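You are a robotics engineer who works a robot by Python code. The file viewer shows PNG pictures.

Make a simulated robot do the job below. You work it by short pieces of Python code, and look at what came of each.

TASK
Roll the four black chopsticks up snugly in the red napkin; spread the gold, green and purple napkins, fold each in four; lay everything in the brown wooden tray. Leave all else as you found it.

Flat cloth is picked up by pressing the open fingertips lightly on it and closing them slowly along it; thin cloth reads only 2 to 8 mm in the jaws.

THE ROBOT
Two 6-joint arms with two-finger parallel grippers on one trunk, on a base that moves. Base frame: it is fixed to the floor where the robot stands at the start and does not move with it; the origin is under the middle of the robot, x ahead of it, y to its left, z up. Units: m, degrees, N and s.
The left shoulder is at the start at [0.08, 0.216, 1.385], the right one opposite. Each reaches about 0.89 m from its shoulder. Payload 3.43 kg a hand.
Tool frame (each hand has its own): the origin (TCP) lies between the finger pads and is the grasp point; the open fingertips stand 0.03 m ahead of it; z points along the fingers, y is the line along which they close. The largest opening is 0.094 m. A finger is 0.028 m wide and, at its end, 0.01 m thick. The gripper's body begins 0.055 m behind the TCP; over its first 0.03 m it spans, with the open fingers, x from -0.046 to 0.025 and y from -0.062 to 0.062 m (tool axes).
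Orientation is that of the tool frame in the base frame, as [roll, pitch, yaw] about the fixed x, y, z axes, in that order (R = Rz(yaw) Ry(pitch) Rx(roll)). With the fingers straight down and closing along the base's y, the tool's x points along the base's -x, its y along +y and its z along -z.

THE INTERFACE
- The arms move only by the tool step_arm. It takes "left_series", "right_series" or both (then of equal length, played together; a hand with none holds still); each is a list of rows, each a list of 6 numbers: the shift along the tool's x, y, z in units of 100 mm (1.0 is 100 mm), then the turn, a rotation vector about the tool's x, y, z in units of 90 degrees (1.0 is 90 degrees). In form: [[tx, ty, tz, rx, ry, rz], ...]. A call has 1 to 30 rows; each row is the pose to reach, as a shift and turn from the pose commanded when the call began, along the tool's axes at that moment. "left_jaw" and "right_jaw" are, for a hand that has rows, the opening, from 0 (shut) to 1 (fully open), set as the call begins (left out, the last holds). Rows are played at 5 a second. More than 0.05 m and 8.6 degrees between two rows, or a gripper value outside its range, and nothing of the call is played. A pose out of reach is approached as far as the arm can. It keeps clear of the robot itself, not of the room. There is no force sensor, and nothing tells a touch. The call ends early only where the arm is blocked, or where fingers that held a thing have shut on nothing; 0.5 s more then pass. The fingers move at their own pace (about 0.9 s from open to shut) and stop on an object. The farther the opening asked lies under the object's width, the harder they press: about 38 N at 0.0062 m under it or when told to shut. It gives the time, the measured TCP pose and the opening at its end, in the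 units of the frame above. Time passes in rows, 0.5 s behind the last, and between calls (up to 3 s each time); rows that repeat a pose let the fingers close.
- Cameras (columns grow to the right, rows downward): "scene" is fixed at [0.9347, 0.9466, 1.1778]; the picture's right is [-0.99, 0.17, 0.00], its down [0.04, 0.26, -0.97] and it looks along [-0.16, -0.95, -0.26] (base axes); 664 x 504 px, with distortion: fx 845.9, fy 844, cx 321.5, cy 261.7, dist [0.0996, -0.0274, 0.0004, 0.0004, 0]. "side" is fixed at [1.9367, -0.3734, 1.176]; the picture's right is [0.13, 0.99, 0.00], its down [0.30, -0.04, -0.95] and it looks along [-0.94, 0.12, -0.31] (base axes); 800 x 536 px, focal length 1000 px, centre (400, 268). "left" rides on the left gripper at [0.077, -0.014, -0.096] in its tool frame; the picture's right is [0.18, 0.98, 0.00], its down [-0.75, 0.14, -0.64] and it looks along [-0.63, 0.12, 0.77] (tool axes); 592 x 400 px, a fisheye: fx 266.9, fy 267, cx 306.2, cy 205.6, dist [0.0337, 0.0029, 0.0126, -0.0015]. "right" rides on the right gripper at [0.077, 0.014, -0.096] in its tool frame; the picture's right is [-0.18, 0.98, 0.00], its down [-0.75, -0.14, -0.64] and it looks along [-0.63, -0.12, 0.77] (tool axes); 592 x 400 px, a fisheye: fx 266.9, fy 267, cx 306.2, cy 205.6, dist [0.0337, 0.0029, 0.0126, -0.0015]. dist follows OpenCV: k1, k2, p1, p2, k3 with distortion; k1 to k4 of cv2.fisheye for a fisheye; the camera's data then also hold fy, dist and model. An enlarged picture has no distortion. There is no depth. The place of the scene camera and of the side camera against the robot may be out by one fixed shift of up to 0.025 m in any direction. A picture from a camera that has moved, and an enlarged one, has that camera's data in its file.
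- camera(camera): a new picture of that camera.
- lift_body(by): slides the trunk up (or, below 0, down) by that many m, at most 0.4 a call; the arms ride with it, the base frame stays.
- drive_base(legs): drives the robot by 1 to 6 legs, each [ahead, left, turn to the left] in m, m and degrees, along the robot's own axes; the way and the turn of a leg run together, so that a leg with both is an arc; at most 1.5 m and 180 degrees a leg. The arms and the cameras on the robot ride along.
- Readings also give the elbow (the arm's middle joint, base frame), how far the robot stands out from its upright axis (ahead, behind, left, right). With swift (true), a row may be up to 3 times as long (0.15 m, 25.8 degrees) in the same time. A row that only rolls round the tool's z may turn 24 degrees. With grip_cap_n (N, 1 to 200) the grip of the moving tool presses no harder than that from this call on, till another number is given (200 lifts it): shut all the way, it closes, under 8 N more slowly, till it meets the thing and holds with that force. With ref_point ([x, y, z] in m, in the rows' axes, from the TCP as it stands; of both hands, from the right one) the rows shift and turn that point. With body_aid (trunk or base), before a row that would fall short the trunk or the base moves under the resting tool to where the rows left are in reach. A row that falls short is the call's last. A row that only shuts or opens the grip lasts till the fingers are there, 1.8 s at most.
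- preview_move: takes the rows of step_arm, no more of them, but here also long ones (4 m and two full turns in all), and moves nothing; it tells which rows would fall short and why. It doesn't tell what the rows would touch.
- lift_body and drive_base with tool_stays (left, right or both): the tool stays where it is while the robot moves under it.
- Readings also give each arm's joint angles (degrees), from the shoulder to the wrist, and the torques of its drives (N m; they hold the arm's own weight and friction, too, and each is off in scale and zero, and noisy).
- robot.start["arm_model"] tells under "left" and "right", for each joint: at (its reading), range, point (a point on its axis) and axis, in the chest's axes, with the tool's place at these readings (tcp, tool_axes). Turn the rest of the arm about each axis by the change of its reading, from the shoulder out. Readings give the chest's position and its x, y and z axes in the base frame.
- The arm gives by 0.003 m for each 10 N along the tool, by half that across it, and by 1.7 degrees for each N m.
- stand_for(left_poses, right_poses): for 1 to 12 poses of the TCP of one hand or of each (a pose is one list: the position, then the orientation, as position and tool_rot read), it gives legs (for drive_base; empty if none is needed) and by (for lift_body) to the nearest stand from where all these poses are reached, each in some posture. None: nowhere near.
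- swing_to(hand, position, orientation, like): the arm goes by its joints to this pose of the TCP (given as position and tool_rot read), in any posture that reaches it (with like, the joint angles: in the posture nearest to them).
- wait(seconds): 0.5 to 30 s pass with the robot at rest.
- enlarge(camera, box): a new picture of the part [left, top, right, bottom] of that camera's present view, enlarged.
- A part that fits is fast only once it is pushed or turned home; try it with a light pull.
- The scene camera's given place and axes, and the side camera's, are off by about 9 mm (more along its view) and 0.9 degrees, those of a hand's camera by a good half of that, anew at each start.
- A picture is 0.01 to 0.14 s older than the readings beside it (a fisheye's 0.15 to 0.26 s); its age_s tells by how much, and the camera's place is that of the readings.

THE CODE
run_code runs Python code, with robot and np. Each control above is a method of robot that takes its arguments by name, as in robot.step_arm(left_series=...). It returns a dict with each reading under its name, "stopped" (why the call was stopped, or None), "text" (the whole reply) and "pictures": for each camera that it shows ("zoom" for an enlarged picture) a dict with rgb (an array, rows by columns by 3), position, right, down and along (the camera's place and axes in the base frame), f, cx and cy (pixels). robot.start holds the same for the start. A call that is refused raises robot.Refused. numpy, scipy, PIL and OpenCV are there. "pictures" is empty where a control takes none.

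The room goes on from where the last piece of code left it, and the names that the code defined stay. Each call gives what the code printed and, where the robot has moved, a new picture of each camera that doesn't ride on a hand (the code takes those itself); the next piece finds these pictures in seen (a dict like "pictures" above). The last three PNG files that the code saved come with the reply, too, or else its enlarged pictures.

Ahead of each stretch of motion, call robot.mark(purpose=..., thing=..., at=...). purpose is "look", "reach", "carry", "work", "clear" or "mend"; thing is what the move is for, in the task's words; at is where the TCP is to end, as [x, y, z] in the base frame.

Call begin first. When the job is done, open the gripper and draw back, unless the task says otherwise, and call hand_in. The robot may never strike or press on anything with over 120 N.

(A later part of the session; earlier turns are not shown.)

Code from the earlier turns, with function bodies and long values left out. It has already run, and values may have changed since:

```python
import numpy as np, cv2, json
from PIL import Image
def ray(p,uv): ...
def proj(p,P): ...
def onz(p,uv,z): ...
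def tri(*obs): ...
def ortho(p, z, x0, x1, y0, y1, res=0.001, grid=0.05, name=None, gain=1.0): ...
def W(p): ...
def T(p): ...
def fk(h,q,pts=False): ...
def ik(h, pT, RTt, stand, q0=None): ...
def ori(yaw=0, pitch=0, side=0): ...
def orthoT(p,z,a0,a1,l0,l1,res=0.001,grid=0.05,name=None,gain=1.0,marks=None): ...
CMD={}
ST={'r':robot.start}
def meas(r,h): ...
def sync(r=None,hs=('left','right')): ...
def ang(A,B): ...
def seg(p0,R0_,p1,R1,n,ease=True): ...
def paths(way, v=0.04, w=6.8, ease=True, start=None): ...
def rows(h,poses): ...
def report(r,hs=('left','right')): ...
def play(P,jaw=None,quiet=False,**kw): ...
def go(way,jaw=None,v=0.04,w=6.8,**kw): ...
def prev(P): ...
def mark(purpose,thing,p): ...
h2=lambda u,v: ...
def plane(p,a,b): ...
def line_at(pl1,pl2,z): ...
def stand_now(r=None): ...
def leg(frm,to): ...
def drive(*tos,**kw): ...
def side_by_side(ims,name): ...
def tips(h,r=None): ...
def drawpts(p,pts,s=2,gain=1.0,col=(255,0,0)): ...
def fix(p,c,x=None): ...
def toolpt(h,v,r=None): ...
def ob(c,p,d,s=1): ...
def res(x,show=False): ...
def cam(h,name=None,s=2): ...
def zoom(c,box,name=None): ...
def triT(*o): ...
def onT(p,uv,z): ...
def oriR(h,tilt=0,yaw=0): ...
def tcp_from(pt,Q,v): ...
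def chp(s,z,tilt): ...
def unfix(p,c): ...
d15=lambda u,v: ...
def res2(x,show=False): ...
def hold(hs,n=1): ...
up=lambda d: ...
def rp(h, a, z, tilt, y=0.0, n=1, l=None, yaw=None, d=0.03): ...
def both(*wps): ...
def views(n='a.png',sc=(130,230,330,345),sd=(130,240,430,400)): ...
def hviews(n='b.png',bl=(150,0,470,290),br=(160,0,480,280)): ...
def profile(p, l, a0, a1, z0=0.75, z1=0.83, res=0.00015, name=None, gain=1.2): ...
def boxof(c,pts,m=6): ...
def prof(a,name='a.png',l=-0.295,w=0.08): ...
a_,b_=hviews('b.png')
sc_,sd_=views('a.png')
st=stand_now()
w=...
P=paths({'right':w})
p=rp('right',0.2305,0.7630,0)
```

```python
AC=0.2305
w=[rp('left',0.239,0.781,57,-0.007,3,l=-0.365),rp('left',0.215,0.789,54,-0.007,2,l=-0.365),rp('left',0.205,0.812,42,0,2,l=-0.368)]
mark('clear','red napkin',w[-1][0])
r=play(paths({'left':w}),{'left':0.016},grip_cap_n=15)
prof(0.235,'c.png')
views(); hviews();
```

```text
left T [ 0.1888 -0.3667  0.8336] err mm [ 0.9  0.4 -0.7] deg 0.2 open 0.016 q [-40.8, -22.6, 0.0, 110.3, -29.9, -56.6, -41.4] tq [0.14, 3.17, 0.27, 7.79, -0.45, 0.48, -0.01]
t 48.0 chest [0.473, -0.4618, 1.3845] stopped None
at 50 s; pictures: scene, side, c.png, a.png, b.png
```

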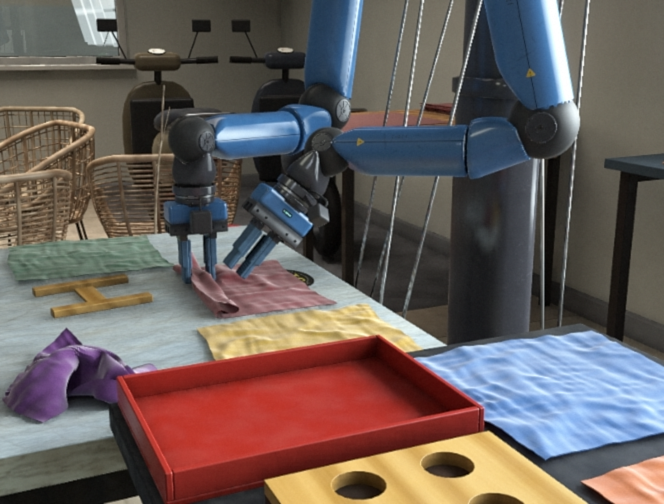

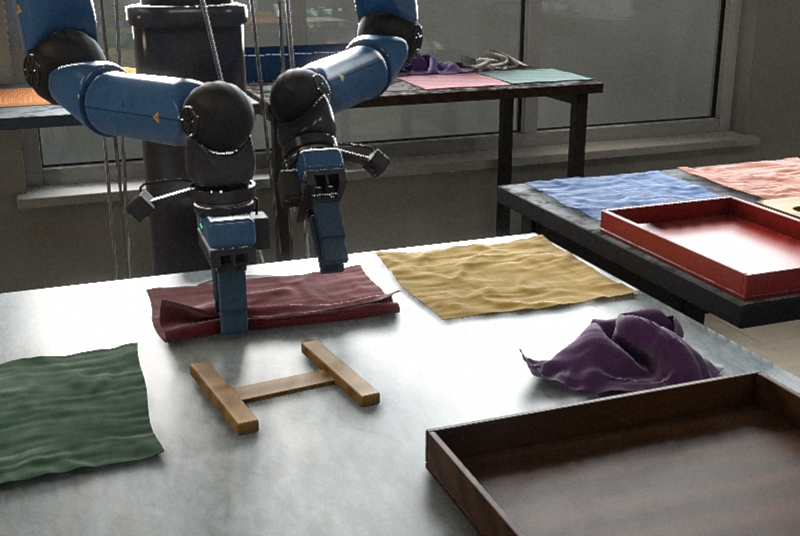

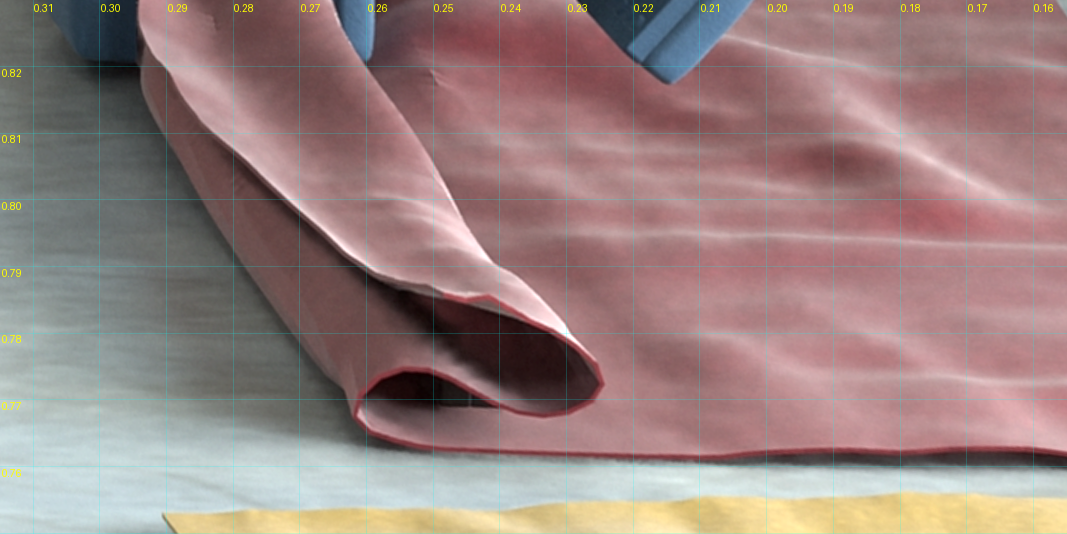

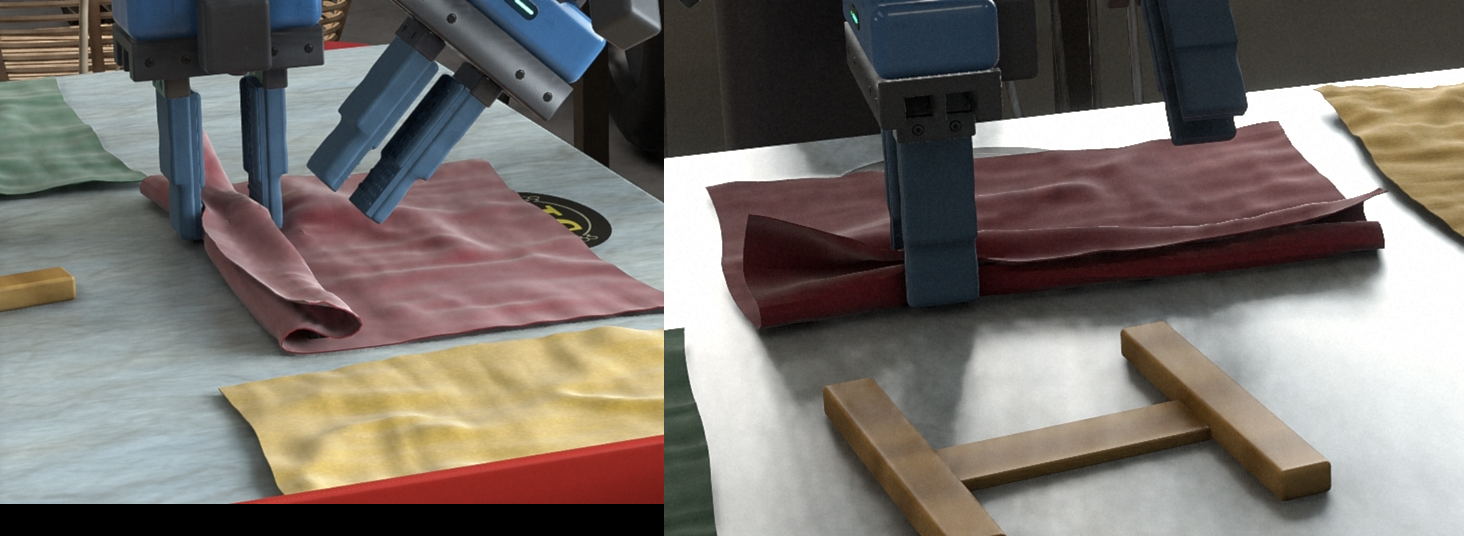

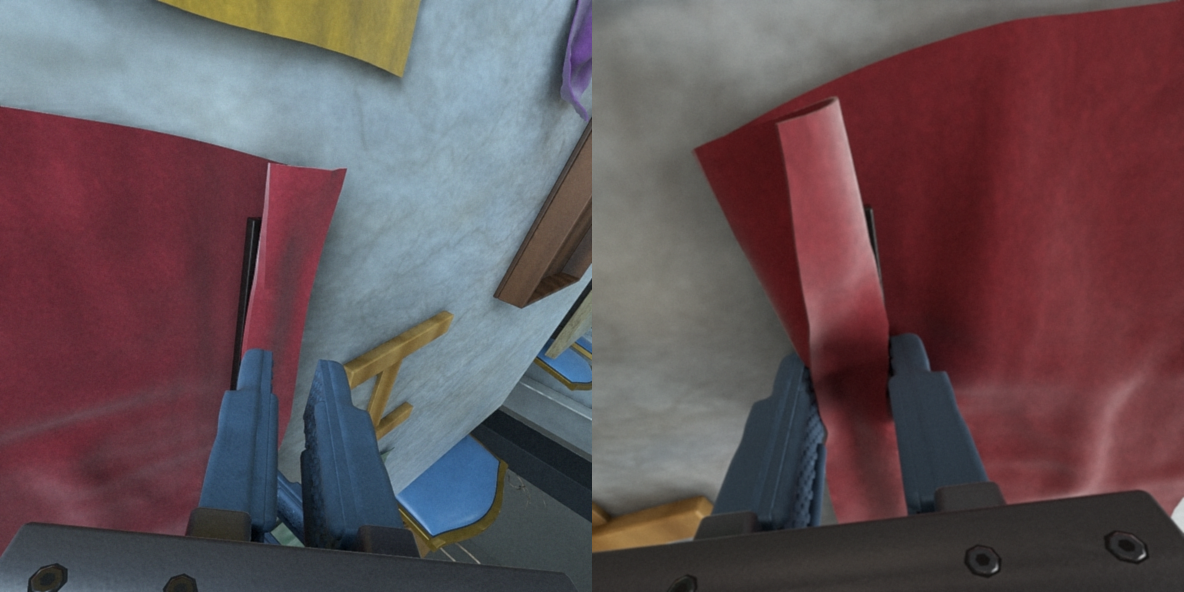

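```python
def rpc(h,a,z,th,y,d,n=1): return rp(h,a,z,th,y,n,d=d)
def stroke(h,th0,th1,z0,z1,y,d,a0,a1,n):
    out=[]
    for i in range(1,n+1):
        t=i/n; t=0.6*t+0.4*(3*t*t-2*t**3); th=th0+(th1-th0)*t
        s=(np.sin(np.radians(th))-np.sin(np.radians(th0)))/(np.sin(np.radians(th1))-np.sin(np.radians(th0)))
        out.append(rpc(h,a0+(a1-a0)*t,z0+(z1-z0)*s,th,y,d)[:2])
    return out
n=11
PR=stroke('right',0,65,0.7655,0.7925,-0.001,0.028,AC-0.001,AC,n)
pre=rpc('left',AC,0.7925,-25,0.007,0.016+0.045)
PL=paths({'left':[rp('left',0.22,0.835,10,0,5,l=-0.372),pre[:2]+(6,)]})['left']
print(len(PL),len(PR))
P={'left':PL,'right':PR}; prev(P)
mark('work','red napkin with the chopsticks',PR[-1][0])
r=play(P,{'left':0.044},grip_cap_n=15)
prof(0.235,'c.png')
views(); hviews();
```

```text
11 11
left hand would fall short: row 11 (row 11: joint 5 at its end (1 is at the shoulder); short by 0.004 m and 4.0 degrees; the last pose is in reach with the trunk moved by 0.05 m; with body_aid the robot looks for a place from which the rows are in reach)
left T [ 0.2498 -0.3824  0.851 ] err mm [-2.5  1.5  0.3] deg 4.5 open 0.044 q [-20.6, 16.6, 0.0, 79.3, 7.0, -115.2, -69.6] tq [0.55, 14.1, 0.36, 6.66, 0.09, -0.39, 0.03]
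right T [ 0.2039 -0.4956  0.8049] err mm [ 0.9  0.3 -0.3] deg 0.2 open 0.028 q [-52.6, -18.5, 0.0, 89.8, -72.5, -50.7, 4.1] tq [0.3, 2.55, -0.07, 7.35, -0.93, -0.06, 0.05]
t 56.1 chest [0.4732, -0.4616, 1.3845] stopped None
at 57 s; pictures: scene, side, c.png, a.png, b.png
```

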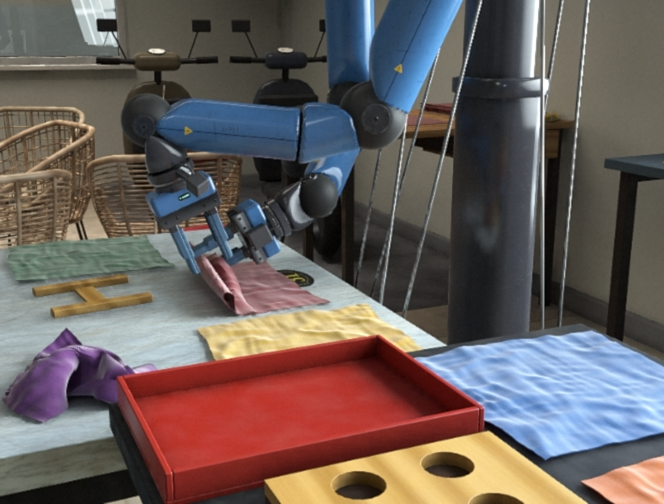

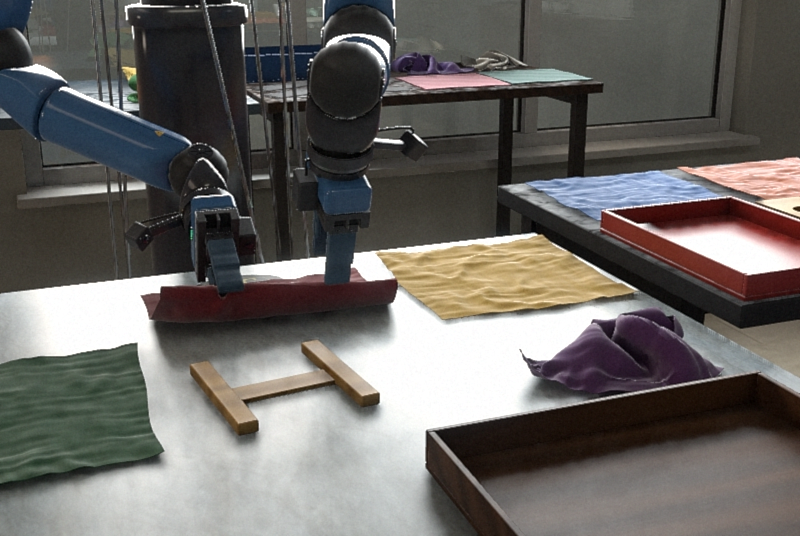

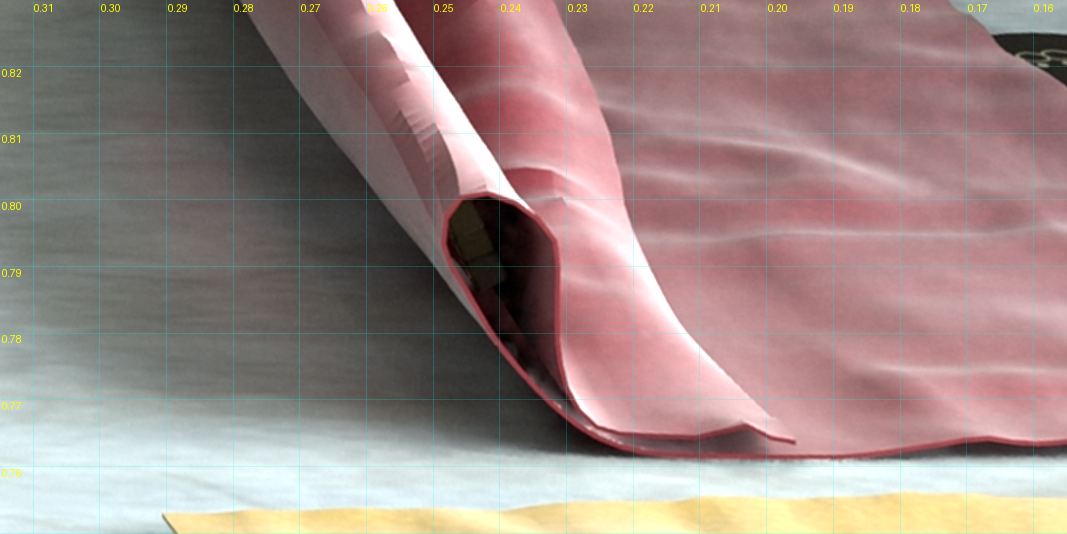

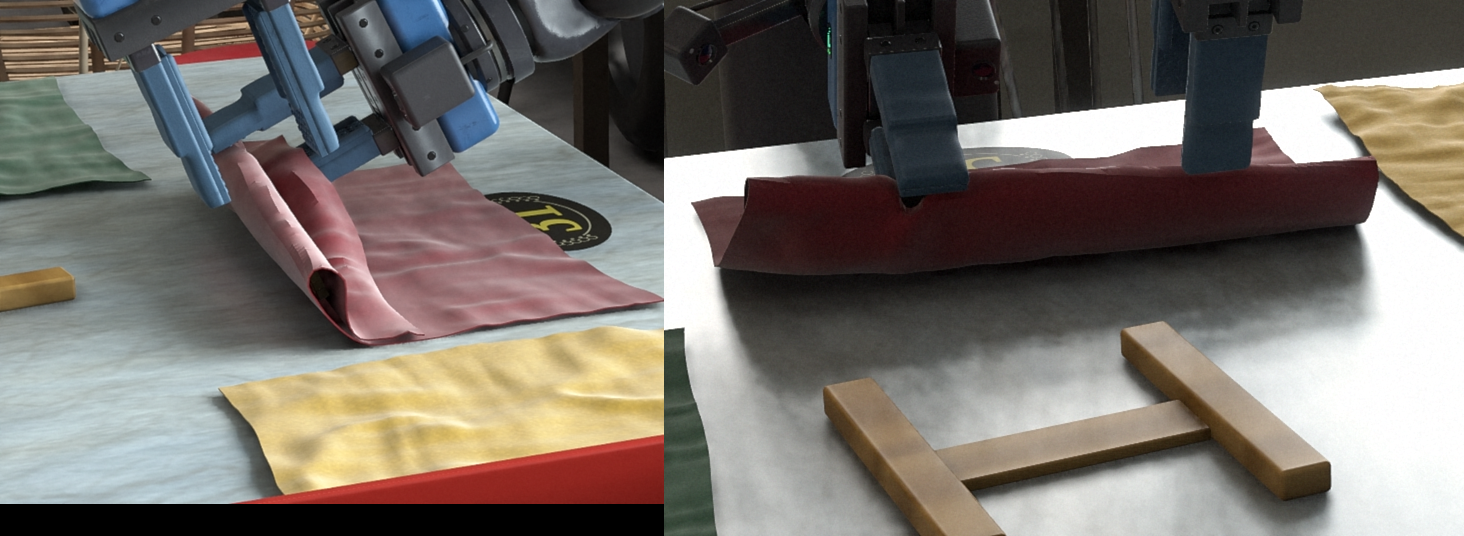

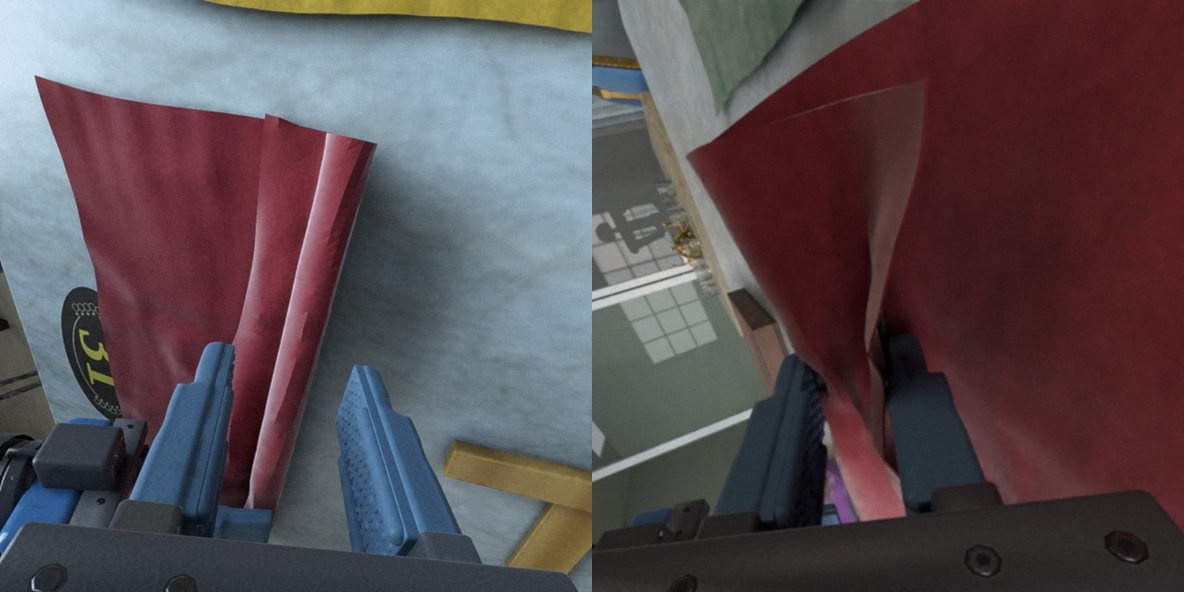

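```python
print(ST['r']['text'][:600])
pv=robot.preview_move(left_series=[[0,0,0,0,0,0]]); print(pv['text'])
```

```text
clock: 56.1
left_position: [0.8866, -0.3081, 0.851]
left_tool_rot: [-159.5, -0.1, 100.8]
left_opening: 0.044
left_joint angles: [-20.6, 16.6, 0.0, 79.3, 7.0, -115.2, -69.6]
left_joint torques: [0.55, 14.1, 0.36, 6.66, 0.09, -0.39, 0.03]
left_elbow: [0.64, -0.252, 1.048]
left hand out of reach, approached as far as the arm can: row 11 (row 11: joint 5 at its end (1 is at the shoulder); short by 0.004 m and 4.0 degrees)
right_position: [0.8682, -0.4289, 0.8049]
right_tool_rot: [-115.1, -0.2, -79.0]
right_opening: 0.028
right_joint angles: [-52.6, -18.5, 0.0, 89.8, -72.5, -50.7, 4.1]
right_joint 
every row is in reach
at 57 s; pictures: scene, side
```

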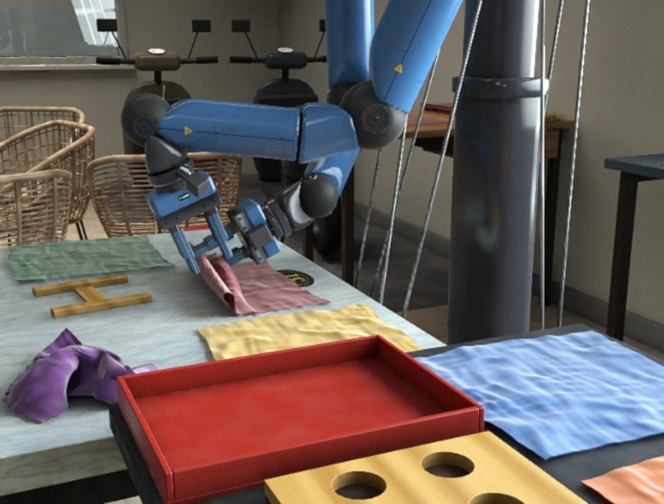

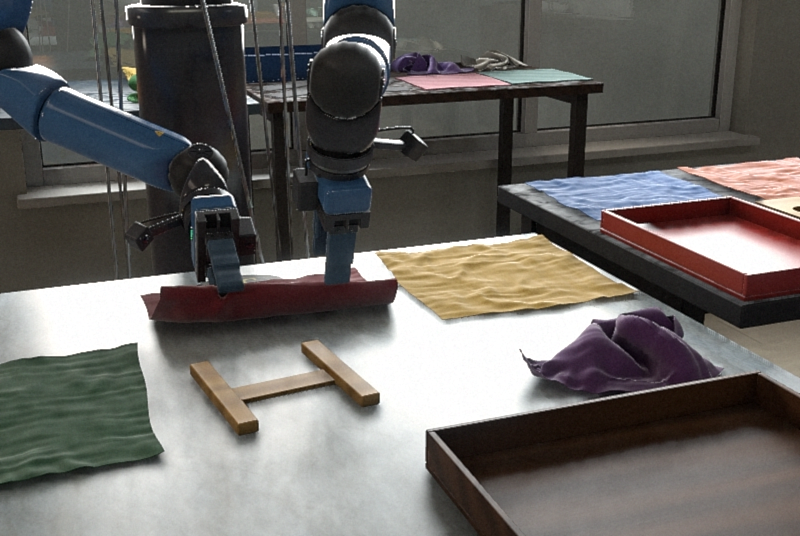

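```python
sync(hs=('left',))
def play(P,jaw=None,quiet=False,**kw):
    jaw=jaw or {}; n=len(next(iter(P.values())))
    nch=int(np.ceil(n/30)); cuts=np.linspace(0,n,nch+1).round().astype(int)
    for i,j in zip(cuts[:-1],cuts[1:]):
        a=dict(kw)
        for h in P:
            a[h+'_series']=rows(h,P[h][i:j])
            if h in jaw and i==0: a[h+'_jaw']=float(np.clip(jaw[h]/0.094,0,1))
        r=robot.step_arm(**a); ST['r']=r
        for h in P: CMD[h]=P[h][j-1]
        if r['stopped'] or 'out of reach' in r['text']:
            print('SHORT/STOPPED',r['stopped'],[t for t in r['text'].split('\n') if 'reach' in t]); sync(r,tuple(P)); r['bad']=True; break
    if not quiet: report(r,tuple(P))
    return r
def ok(P):
    n=len(next(iter(P.values()))); idx=sorted(set(np.linspace(0,n-1,min(n,30)).round().astype(int)))
    t=robot.preview_move(**{h+'_series':rows(h,[P[h][i] for i in idx]) for h in P})['text']
    if 'every row is in reach' not in t: raise RuntimeError(t)
    return P
ZC=0.7915
w=[rpc('left',AC,ZC,-22,0.003,0.036,2),rpc('left',AC,ZC,-25,0.001,0.0155,3)]
mark('reach','red napkin with the chopsticks',w[-1][0])
r=play(ok(paths({'left':w})))
r=play(hold(['left'],7),{'left':0.0},grip_cap_n=9)
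prof(0.235,'c.png')
views(); hviews();
```

```text
left T [ 0.2382 -0.3834  0.8053] err mm [-0.3 -0.2 -0.7] deg 0.4 open 0.044 q [-20.5, 18.2, 0.0, 67.4, 8.4, -109.4, -70.1] tq [0.01, 15.36, 0.28, 6.45, 0.08, -0.41, -0.01]
t 58.4 chest [0.4731, -0.4616, 1.3845] stopped None
left T [ 0.2389 -0.3834  0.8056] err mm [ 0.3 -0.1 -0.4] deg 0.2 open 0.0092 q [-20.5, 18.3, 0.0, 67.4, 8.4, -109.4, -70.3] tq [0.62, 14.72, 0.48, 5.94, 0.18, -0.6, 0.0]
t 62.5 chest [0.4731, -0.4616, 1.3845] stopped None
at 62 s; pictures: scene, side, c.png, a.png, b.png
```

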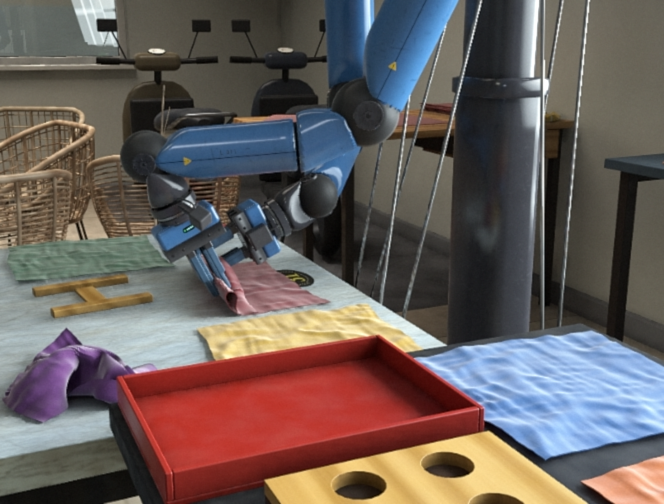

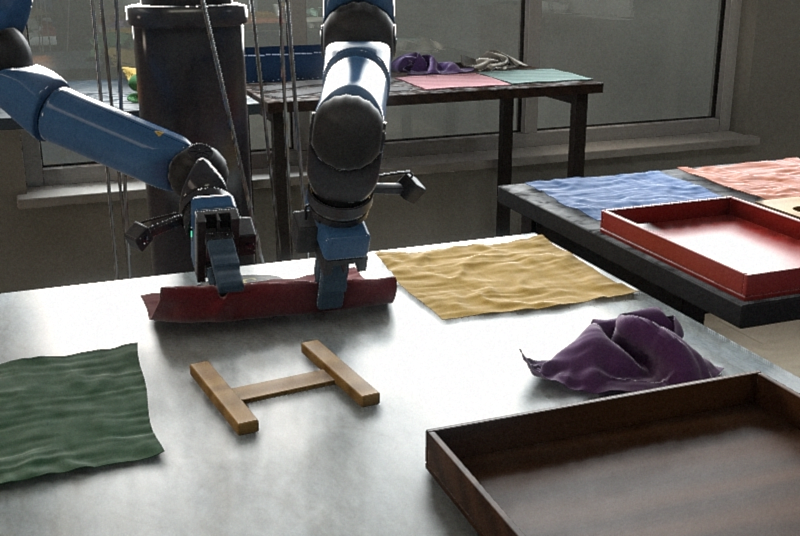

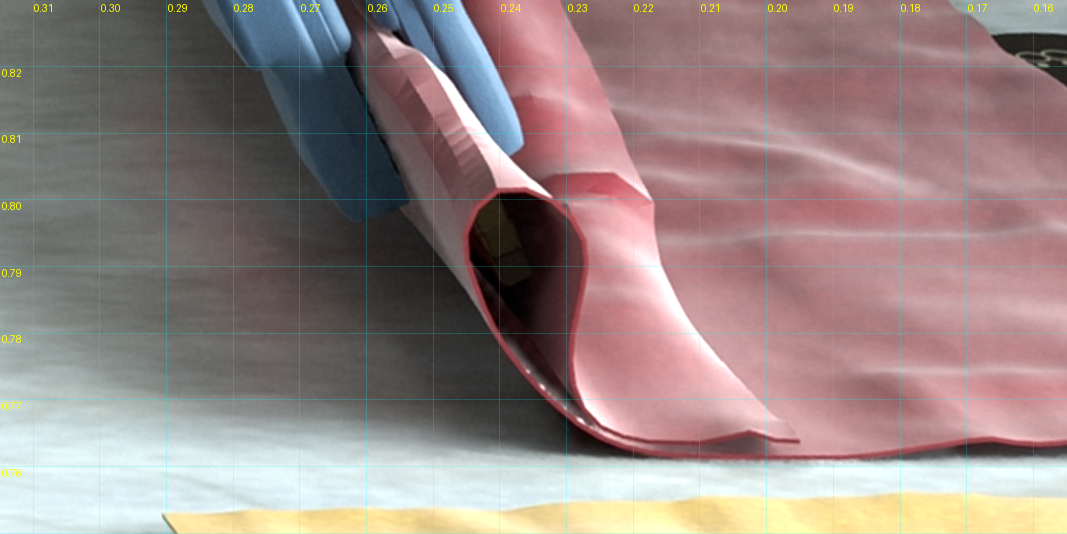

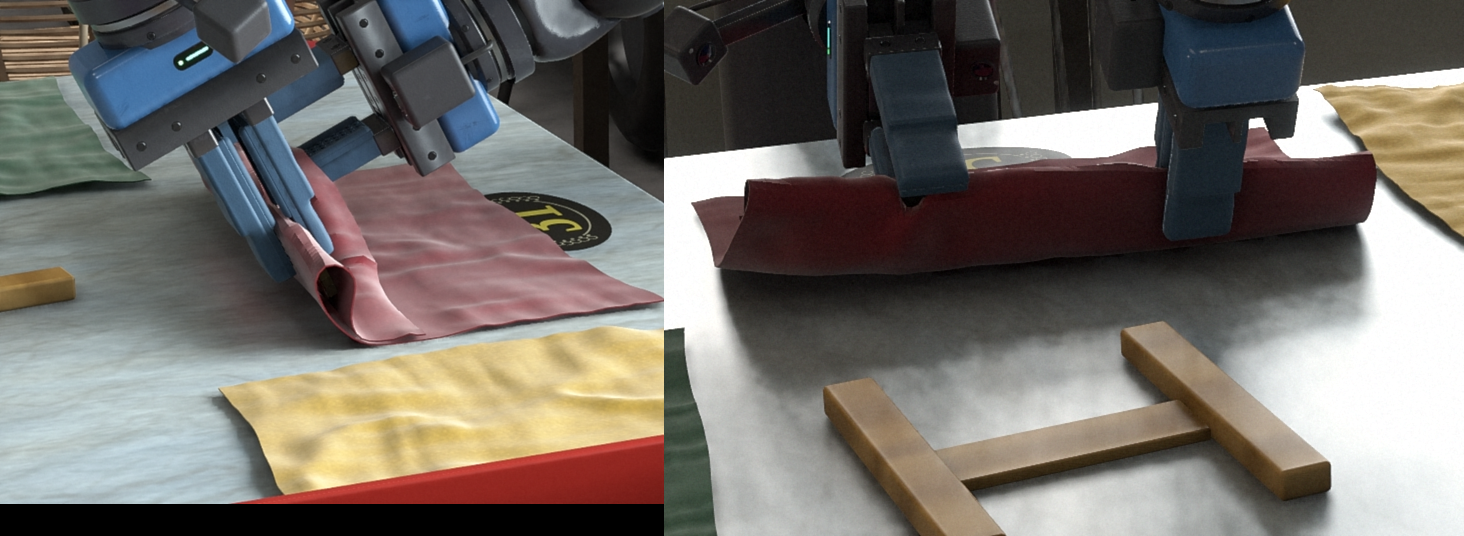

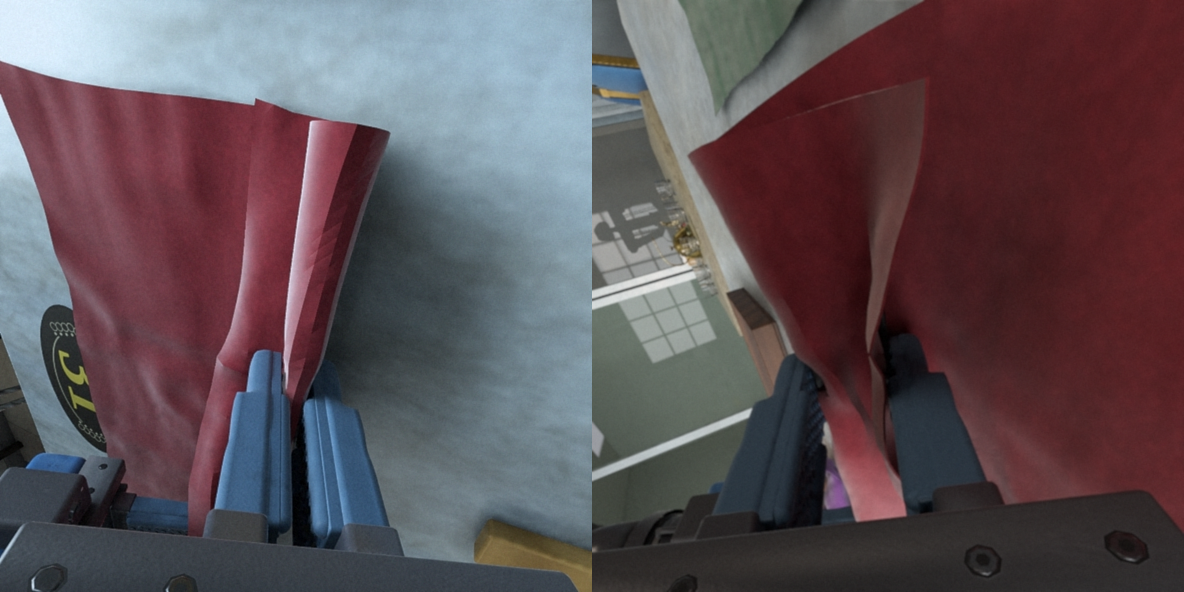

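```python
w=[rpc('right',AC,0.7925,65,-0.004,0.028,3),rpc('right',AC,0.7925,63,-0.005,0.060,3)]
P=paths({'right':w}); P['left']=[CMD['left']]*len(P['right'])
mark('clear','red napkin with the chopsticks',w[-1][0])
r=play(ok(P),{'right':0.040},grip_cap_n=16)
prof(0.235,'c.png')
views(); hviews();
```

```text
right T [ 0.1773 -0.4945  0.8236] err mm [ 0.6  0.3 -0.6] deg 0.3 open 0.0396 q [-58.2, -22.0, 0.0, 96.9, -67.5, -56.7, 0.9] tq [0.8, 1.71, 0.07, 6.76, -1.1, 0.05, 0.07]
left T [ 0.238  -0.3831  0.8052] err mm [-0.5  0.2 -0.8] deg 0.2 open 0.008 q [-20.5, 18.1, 0.0, 67.6, 8.3, -109.4, -70.3] tq [0.5, 15.36, 0.46, 6.46, 0.15, -0.59, 0.0]
t 64.0 chest [0.4731, -0.4617, 1.3845] stopped None
at 64 s; pictures: scene, side, c.png, a.png, b.png
```

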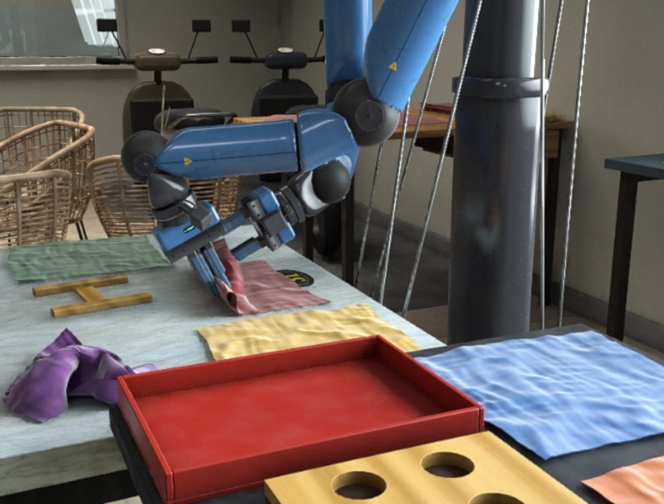

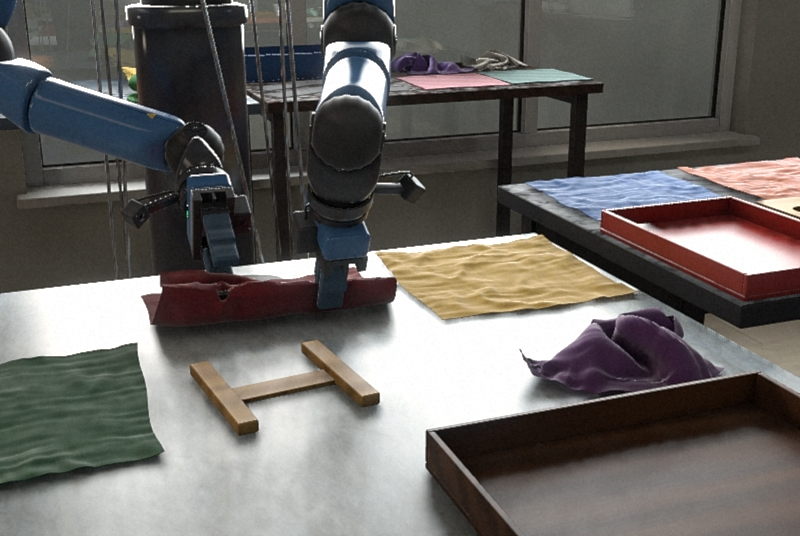

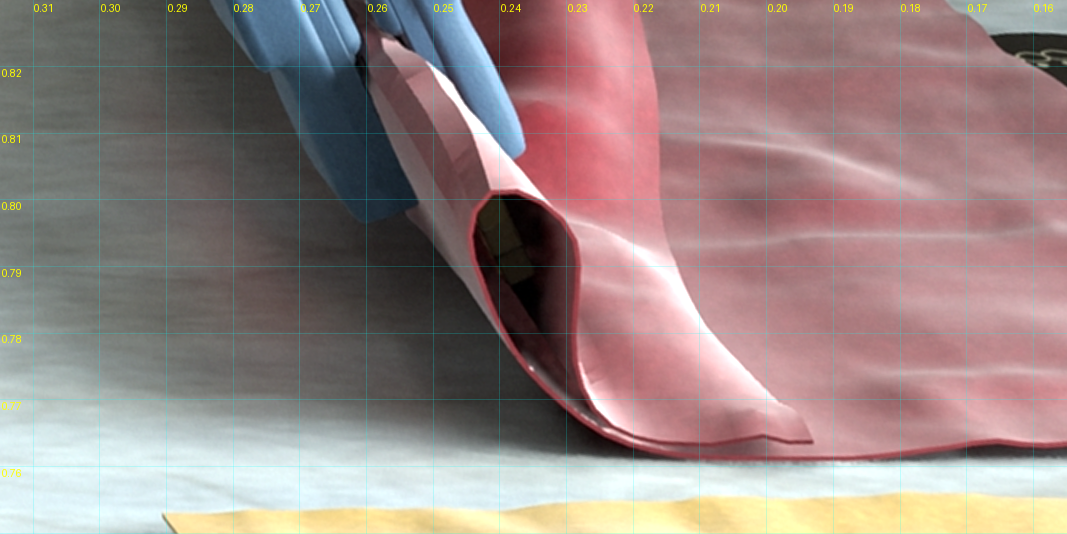

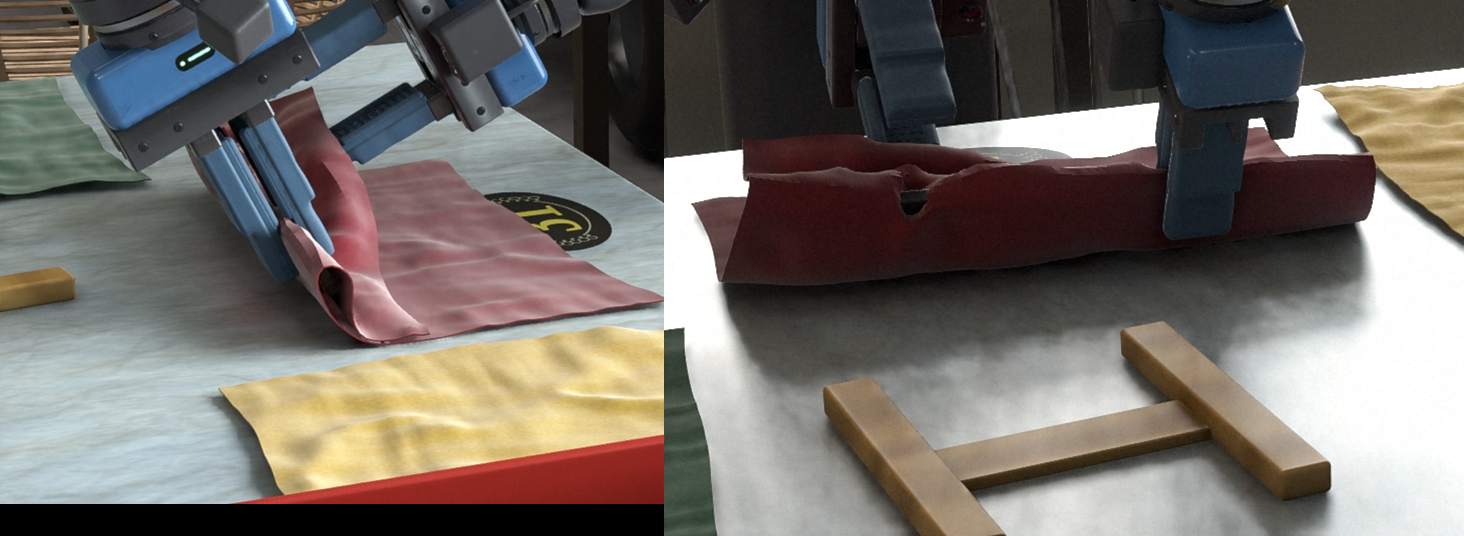

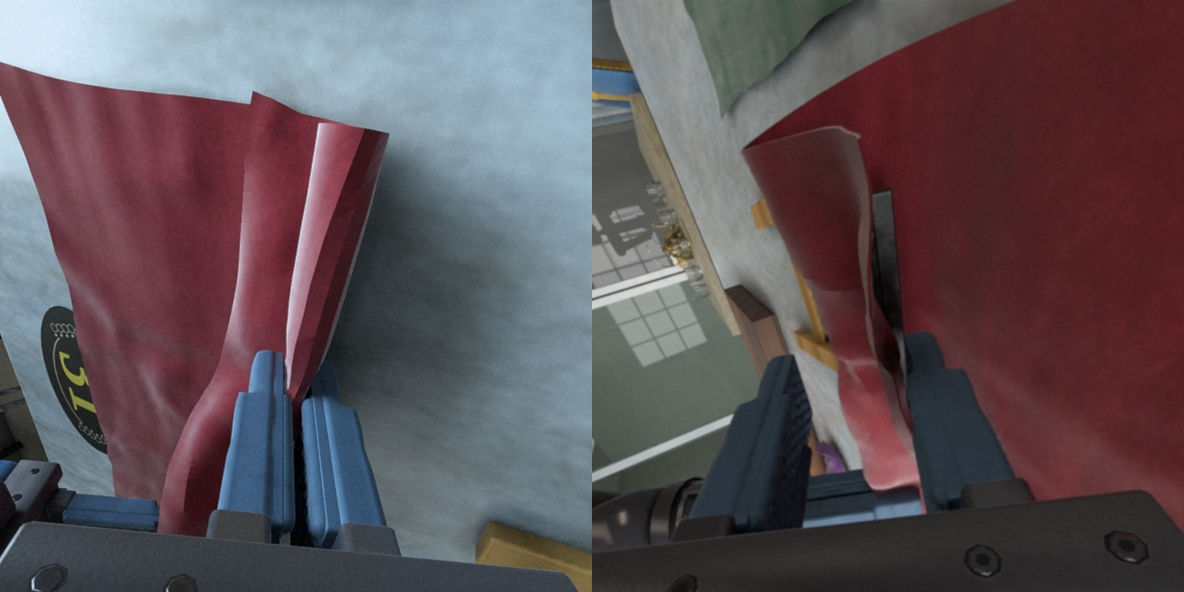

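```python
zoom('side',[150,255,280,335],'a.png'); z=zoom('right',[260,50,400,280]); Image.fromarray(np.clip(z['rgb']*1.6,0,255).astype(np.uint8)).resize((1000,1000),Image.LANCZOS).save('b.png')
```

```text
at 64 s; pictures: a.png, b.png
```

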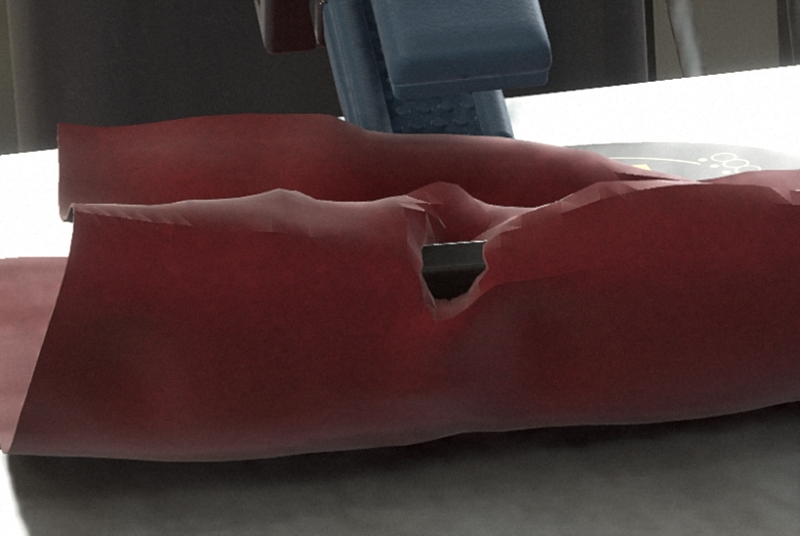

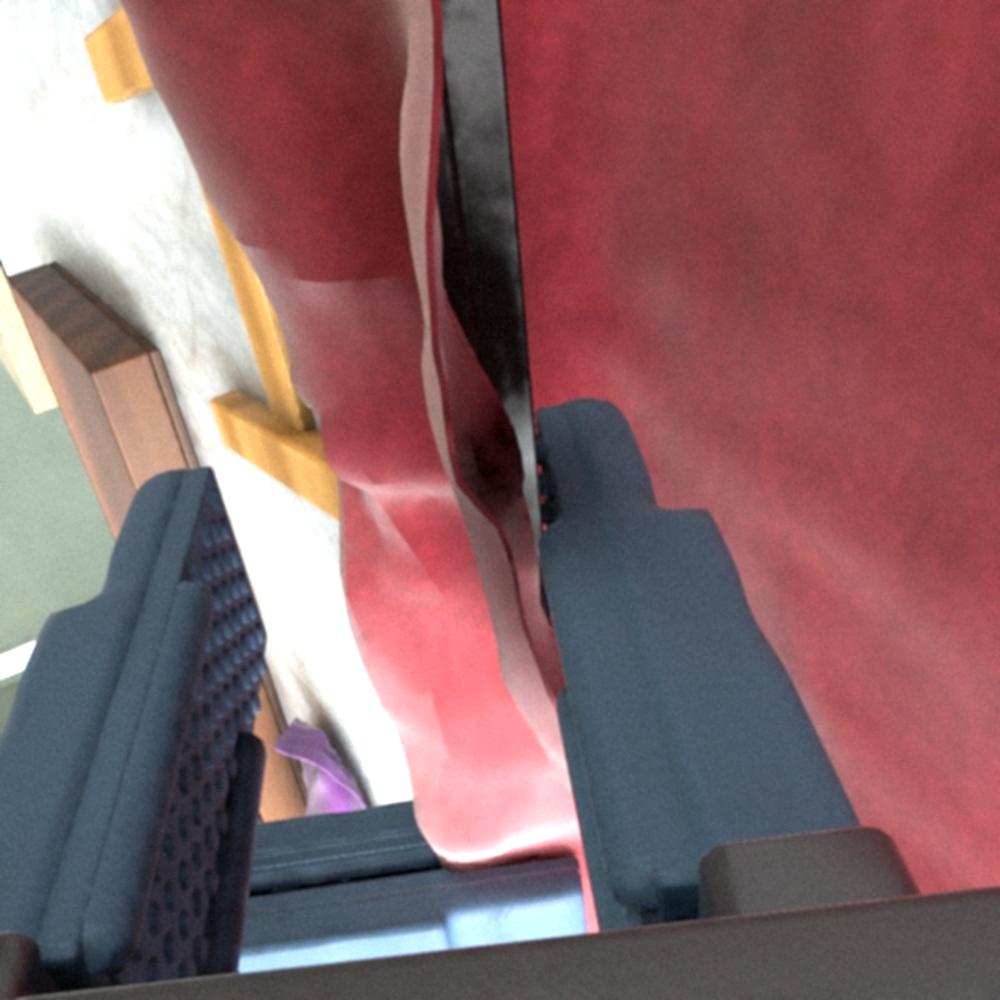

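```python
w0=[rp('right',0.180,0.803,62,0,2),rp('right',0.182,0.825,50,0,2)]
n=15
PL=stroke('left',-25,65,ZC,0.794,0.001,0.0155,AC,AC,n-1); PL=[CMD['left']]+PL
ZC=0.794
pre=rpc('right',AC,ZC,-18,0.0,0.0245+0.038)
PR=paths({'right':w0+[rp('right',0.215,0.836,10,0,6),pre[:2]+(5,)]})['right']
print(len(PL),len(PR))
mark('work','red napkin with the chopsticks',PL[-1][0])
r=play(ok({'left':PL,'right':PR}),{'right':0.056})
prof(0.235,'c.png')
views(); hviews();
```

```text
15 15
Traceback (most recent call last):
  File "code40", line 10, in <module>
    r=play(ok({'left':PL,'right':PR}),{'right':0.056})
           ~~^^^^^^^^^^^^^^^^^^^^^^^^
  File "code37", line 20, in ok
    if 'every row is in reach' not in t: raise RuntimeError(t)
                                         ^^^^^^^^^^^^^^^^^^^^^
RuntimeError: right hand would fall short: row 2 (row 2: the arm would meet the robot's body; short by 0.008 m and 0.0 degrees; another posture of the arm reaches the last pose; with body_aid the robot looks for a place from which the rows are in reach)
at 64 s; pictures: scene, side
```

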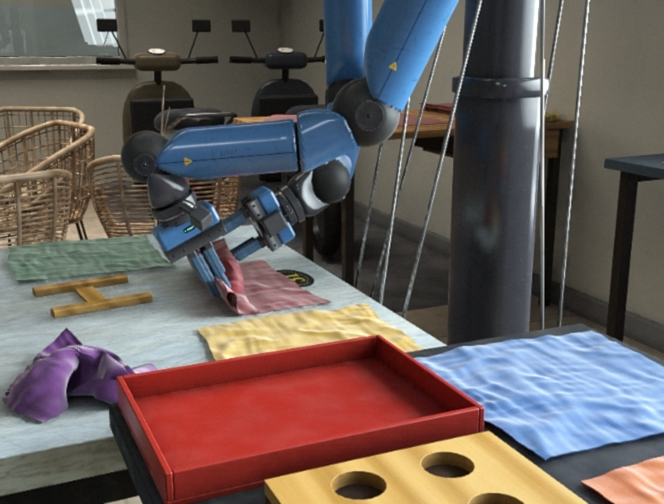

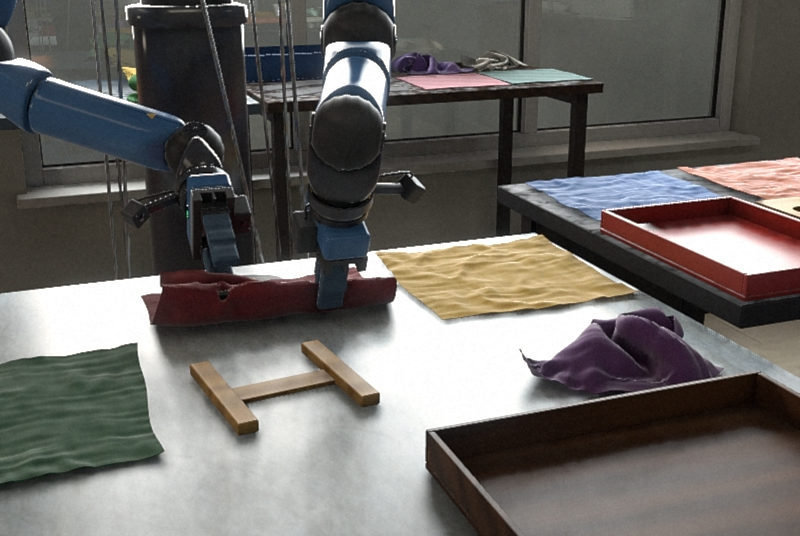

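```python
w0=[rp('right',0.190,0.809,50,0,2),rp('right',0.190,0.826,38,0,2)]
PR=paths({'right':w0+[rp('right',0.215,0.838,8,0,6),pre[:2]+(5,)]})['right']
print(len(PL),len(PR))
r=play(ok({'left':PL,'right':PR}),{'right':0.056})
prof(0.235,'c.png')
views(); hviews();
```

```text
15 15
left T [ 0.2179 -0.383   0.7995] err mm [-0.6 -0.6 -0.1] deg 0.2 open 0.008 q [-47.5, -18.3, 0.0, 88.4, -74.4, -42.3, 2.7] tq [0.89, 3.7, 0.39, 7.1, -0.68, -0.09, -0.04]
right T [ 0.2478 -0.4983  0.8538] err mm [ 0.6 -0.4  0.4] deg 0.1 open 0.0556 q [-20.2, 14.7, 0.0, 82.9, 7.4, -114.2, -65.7] tq [-0.2, 13.46, 0.07, 6.78, -0.08, -0.23, 0.11]
t 67.8 chest [0.4727, -0.4618, 1.3845] stopped None
at 68 s; pictures: scene, side, c.png, a.png, b.png
```

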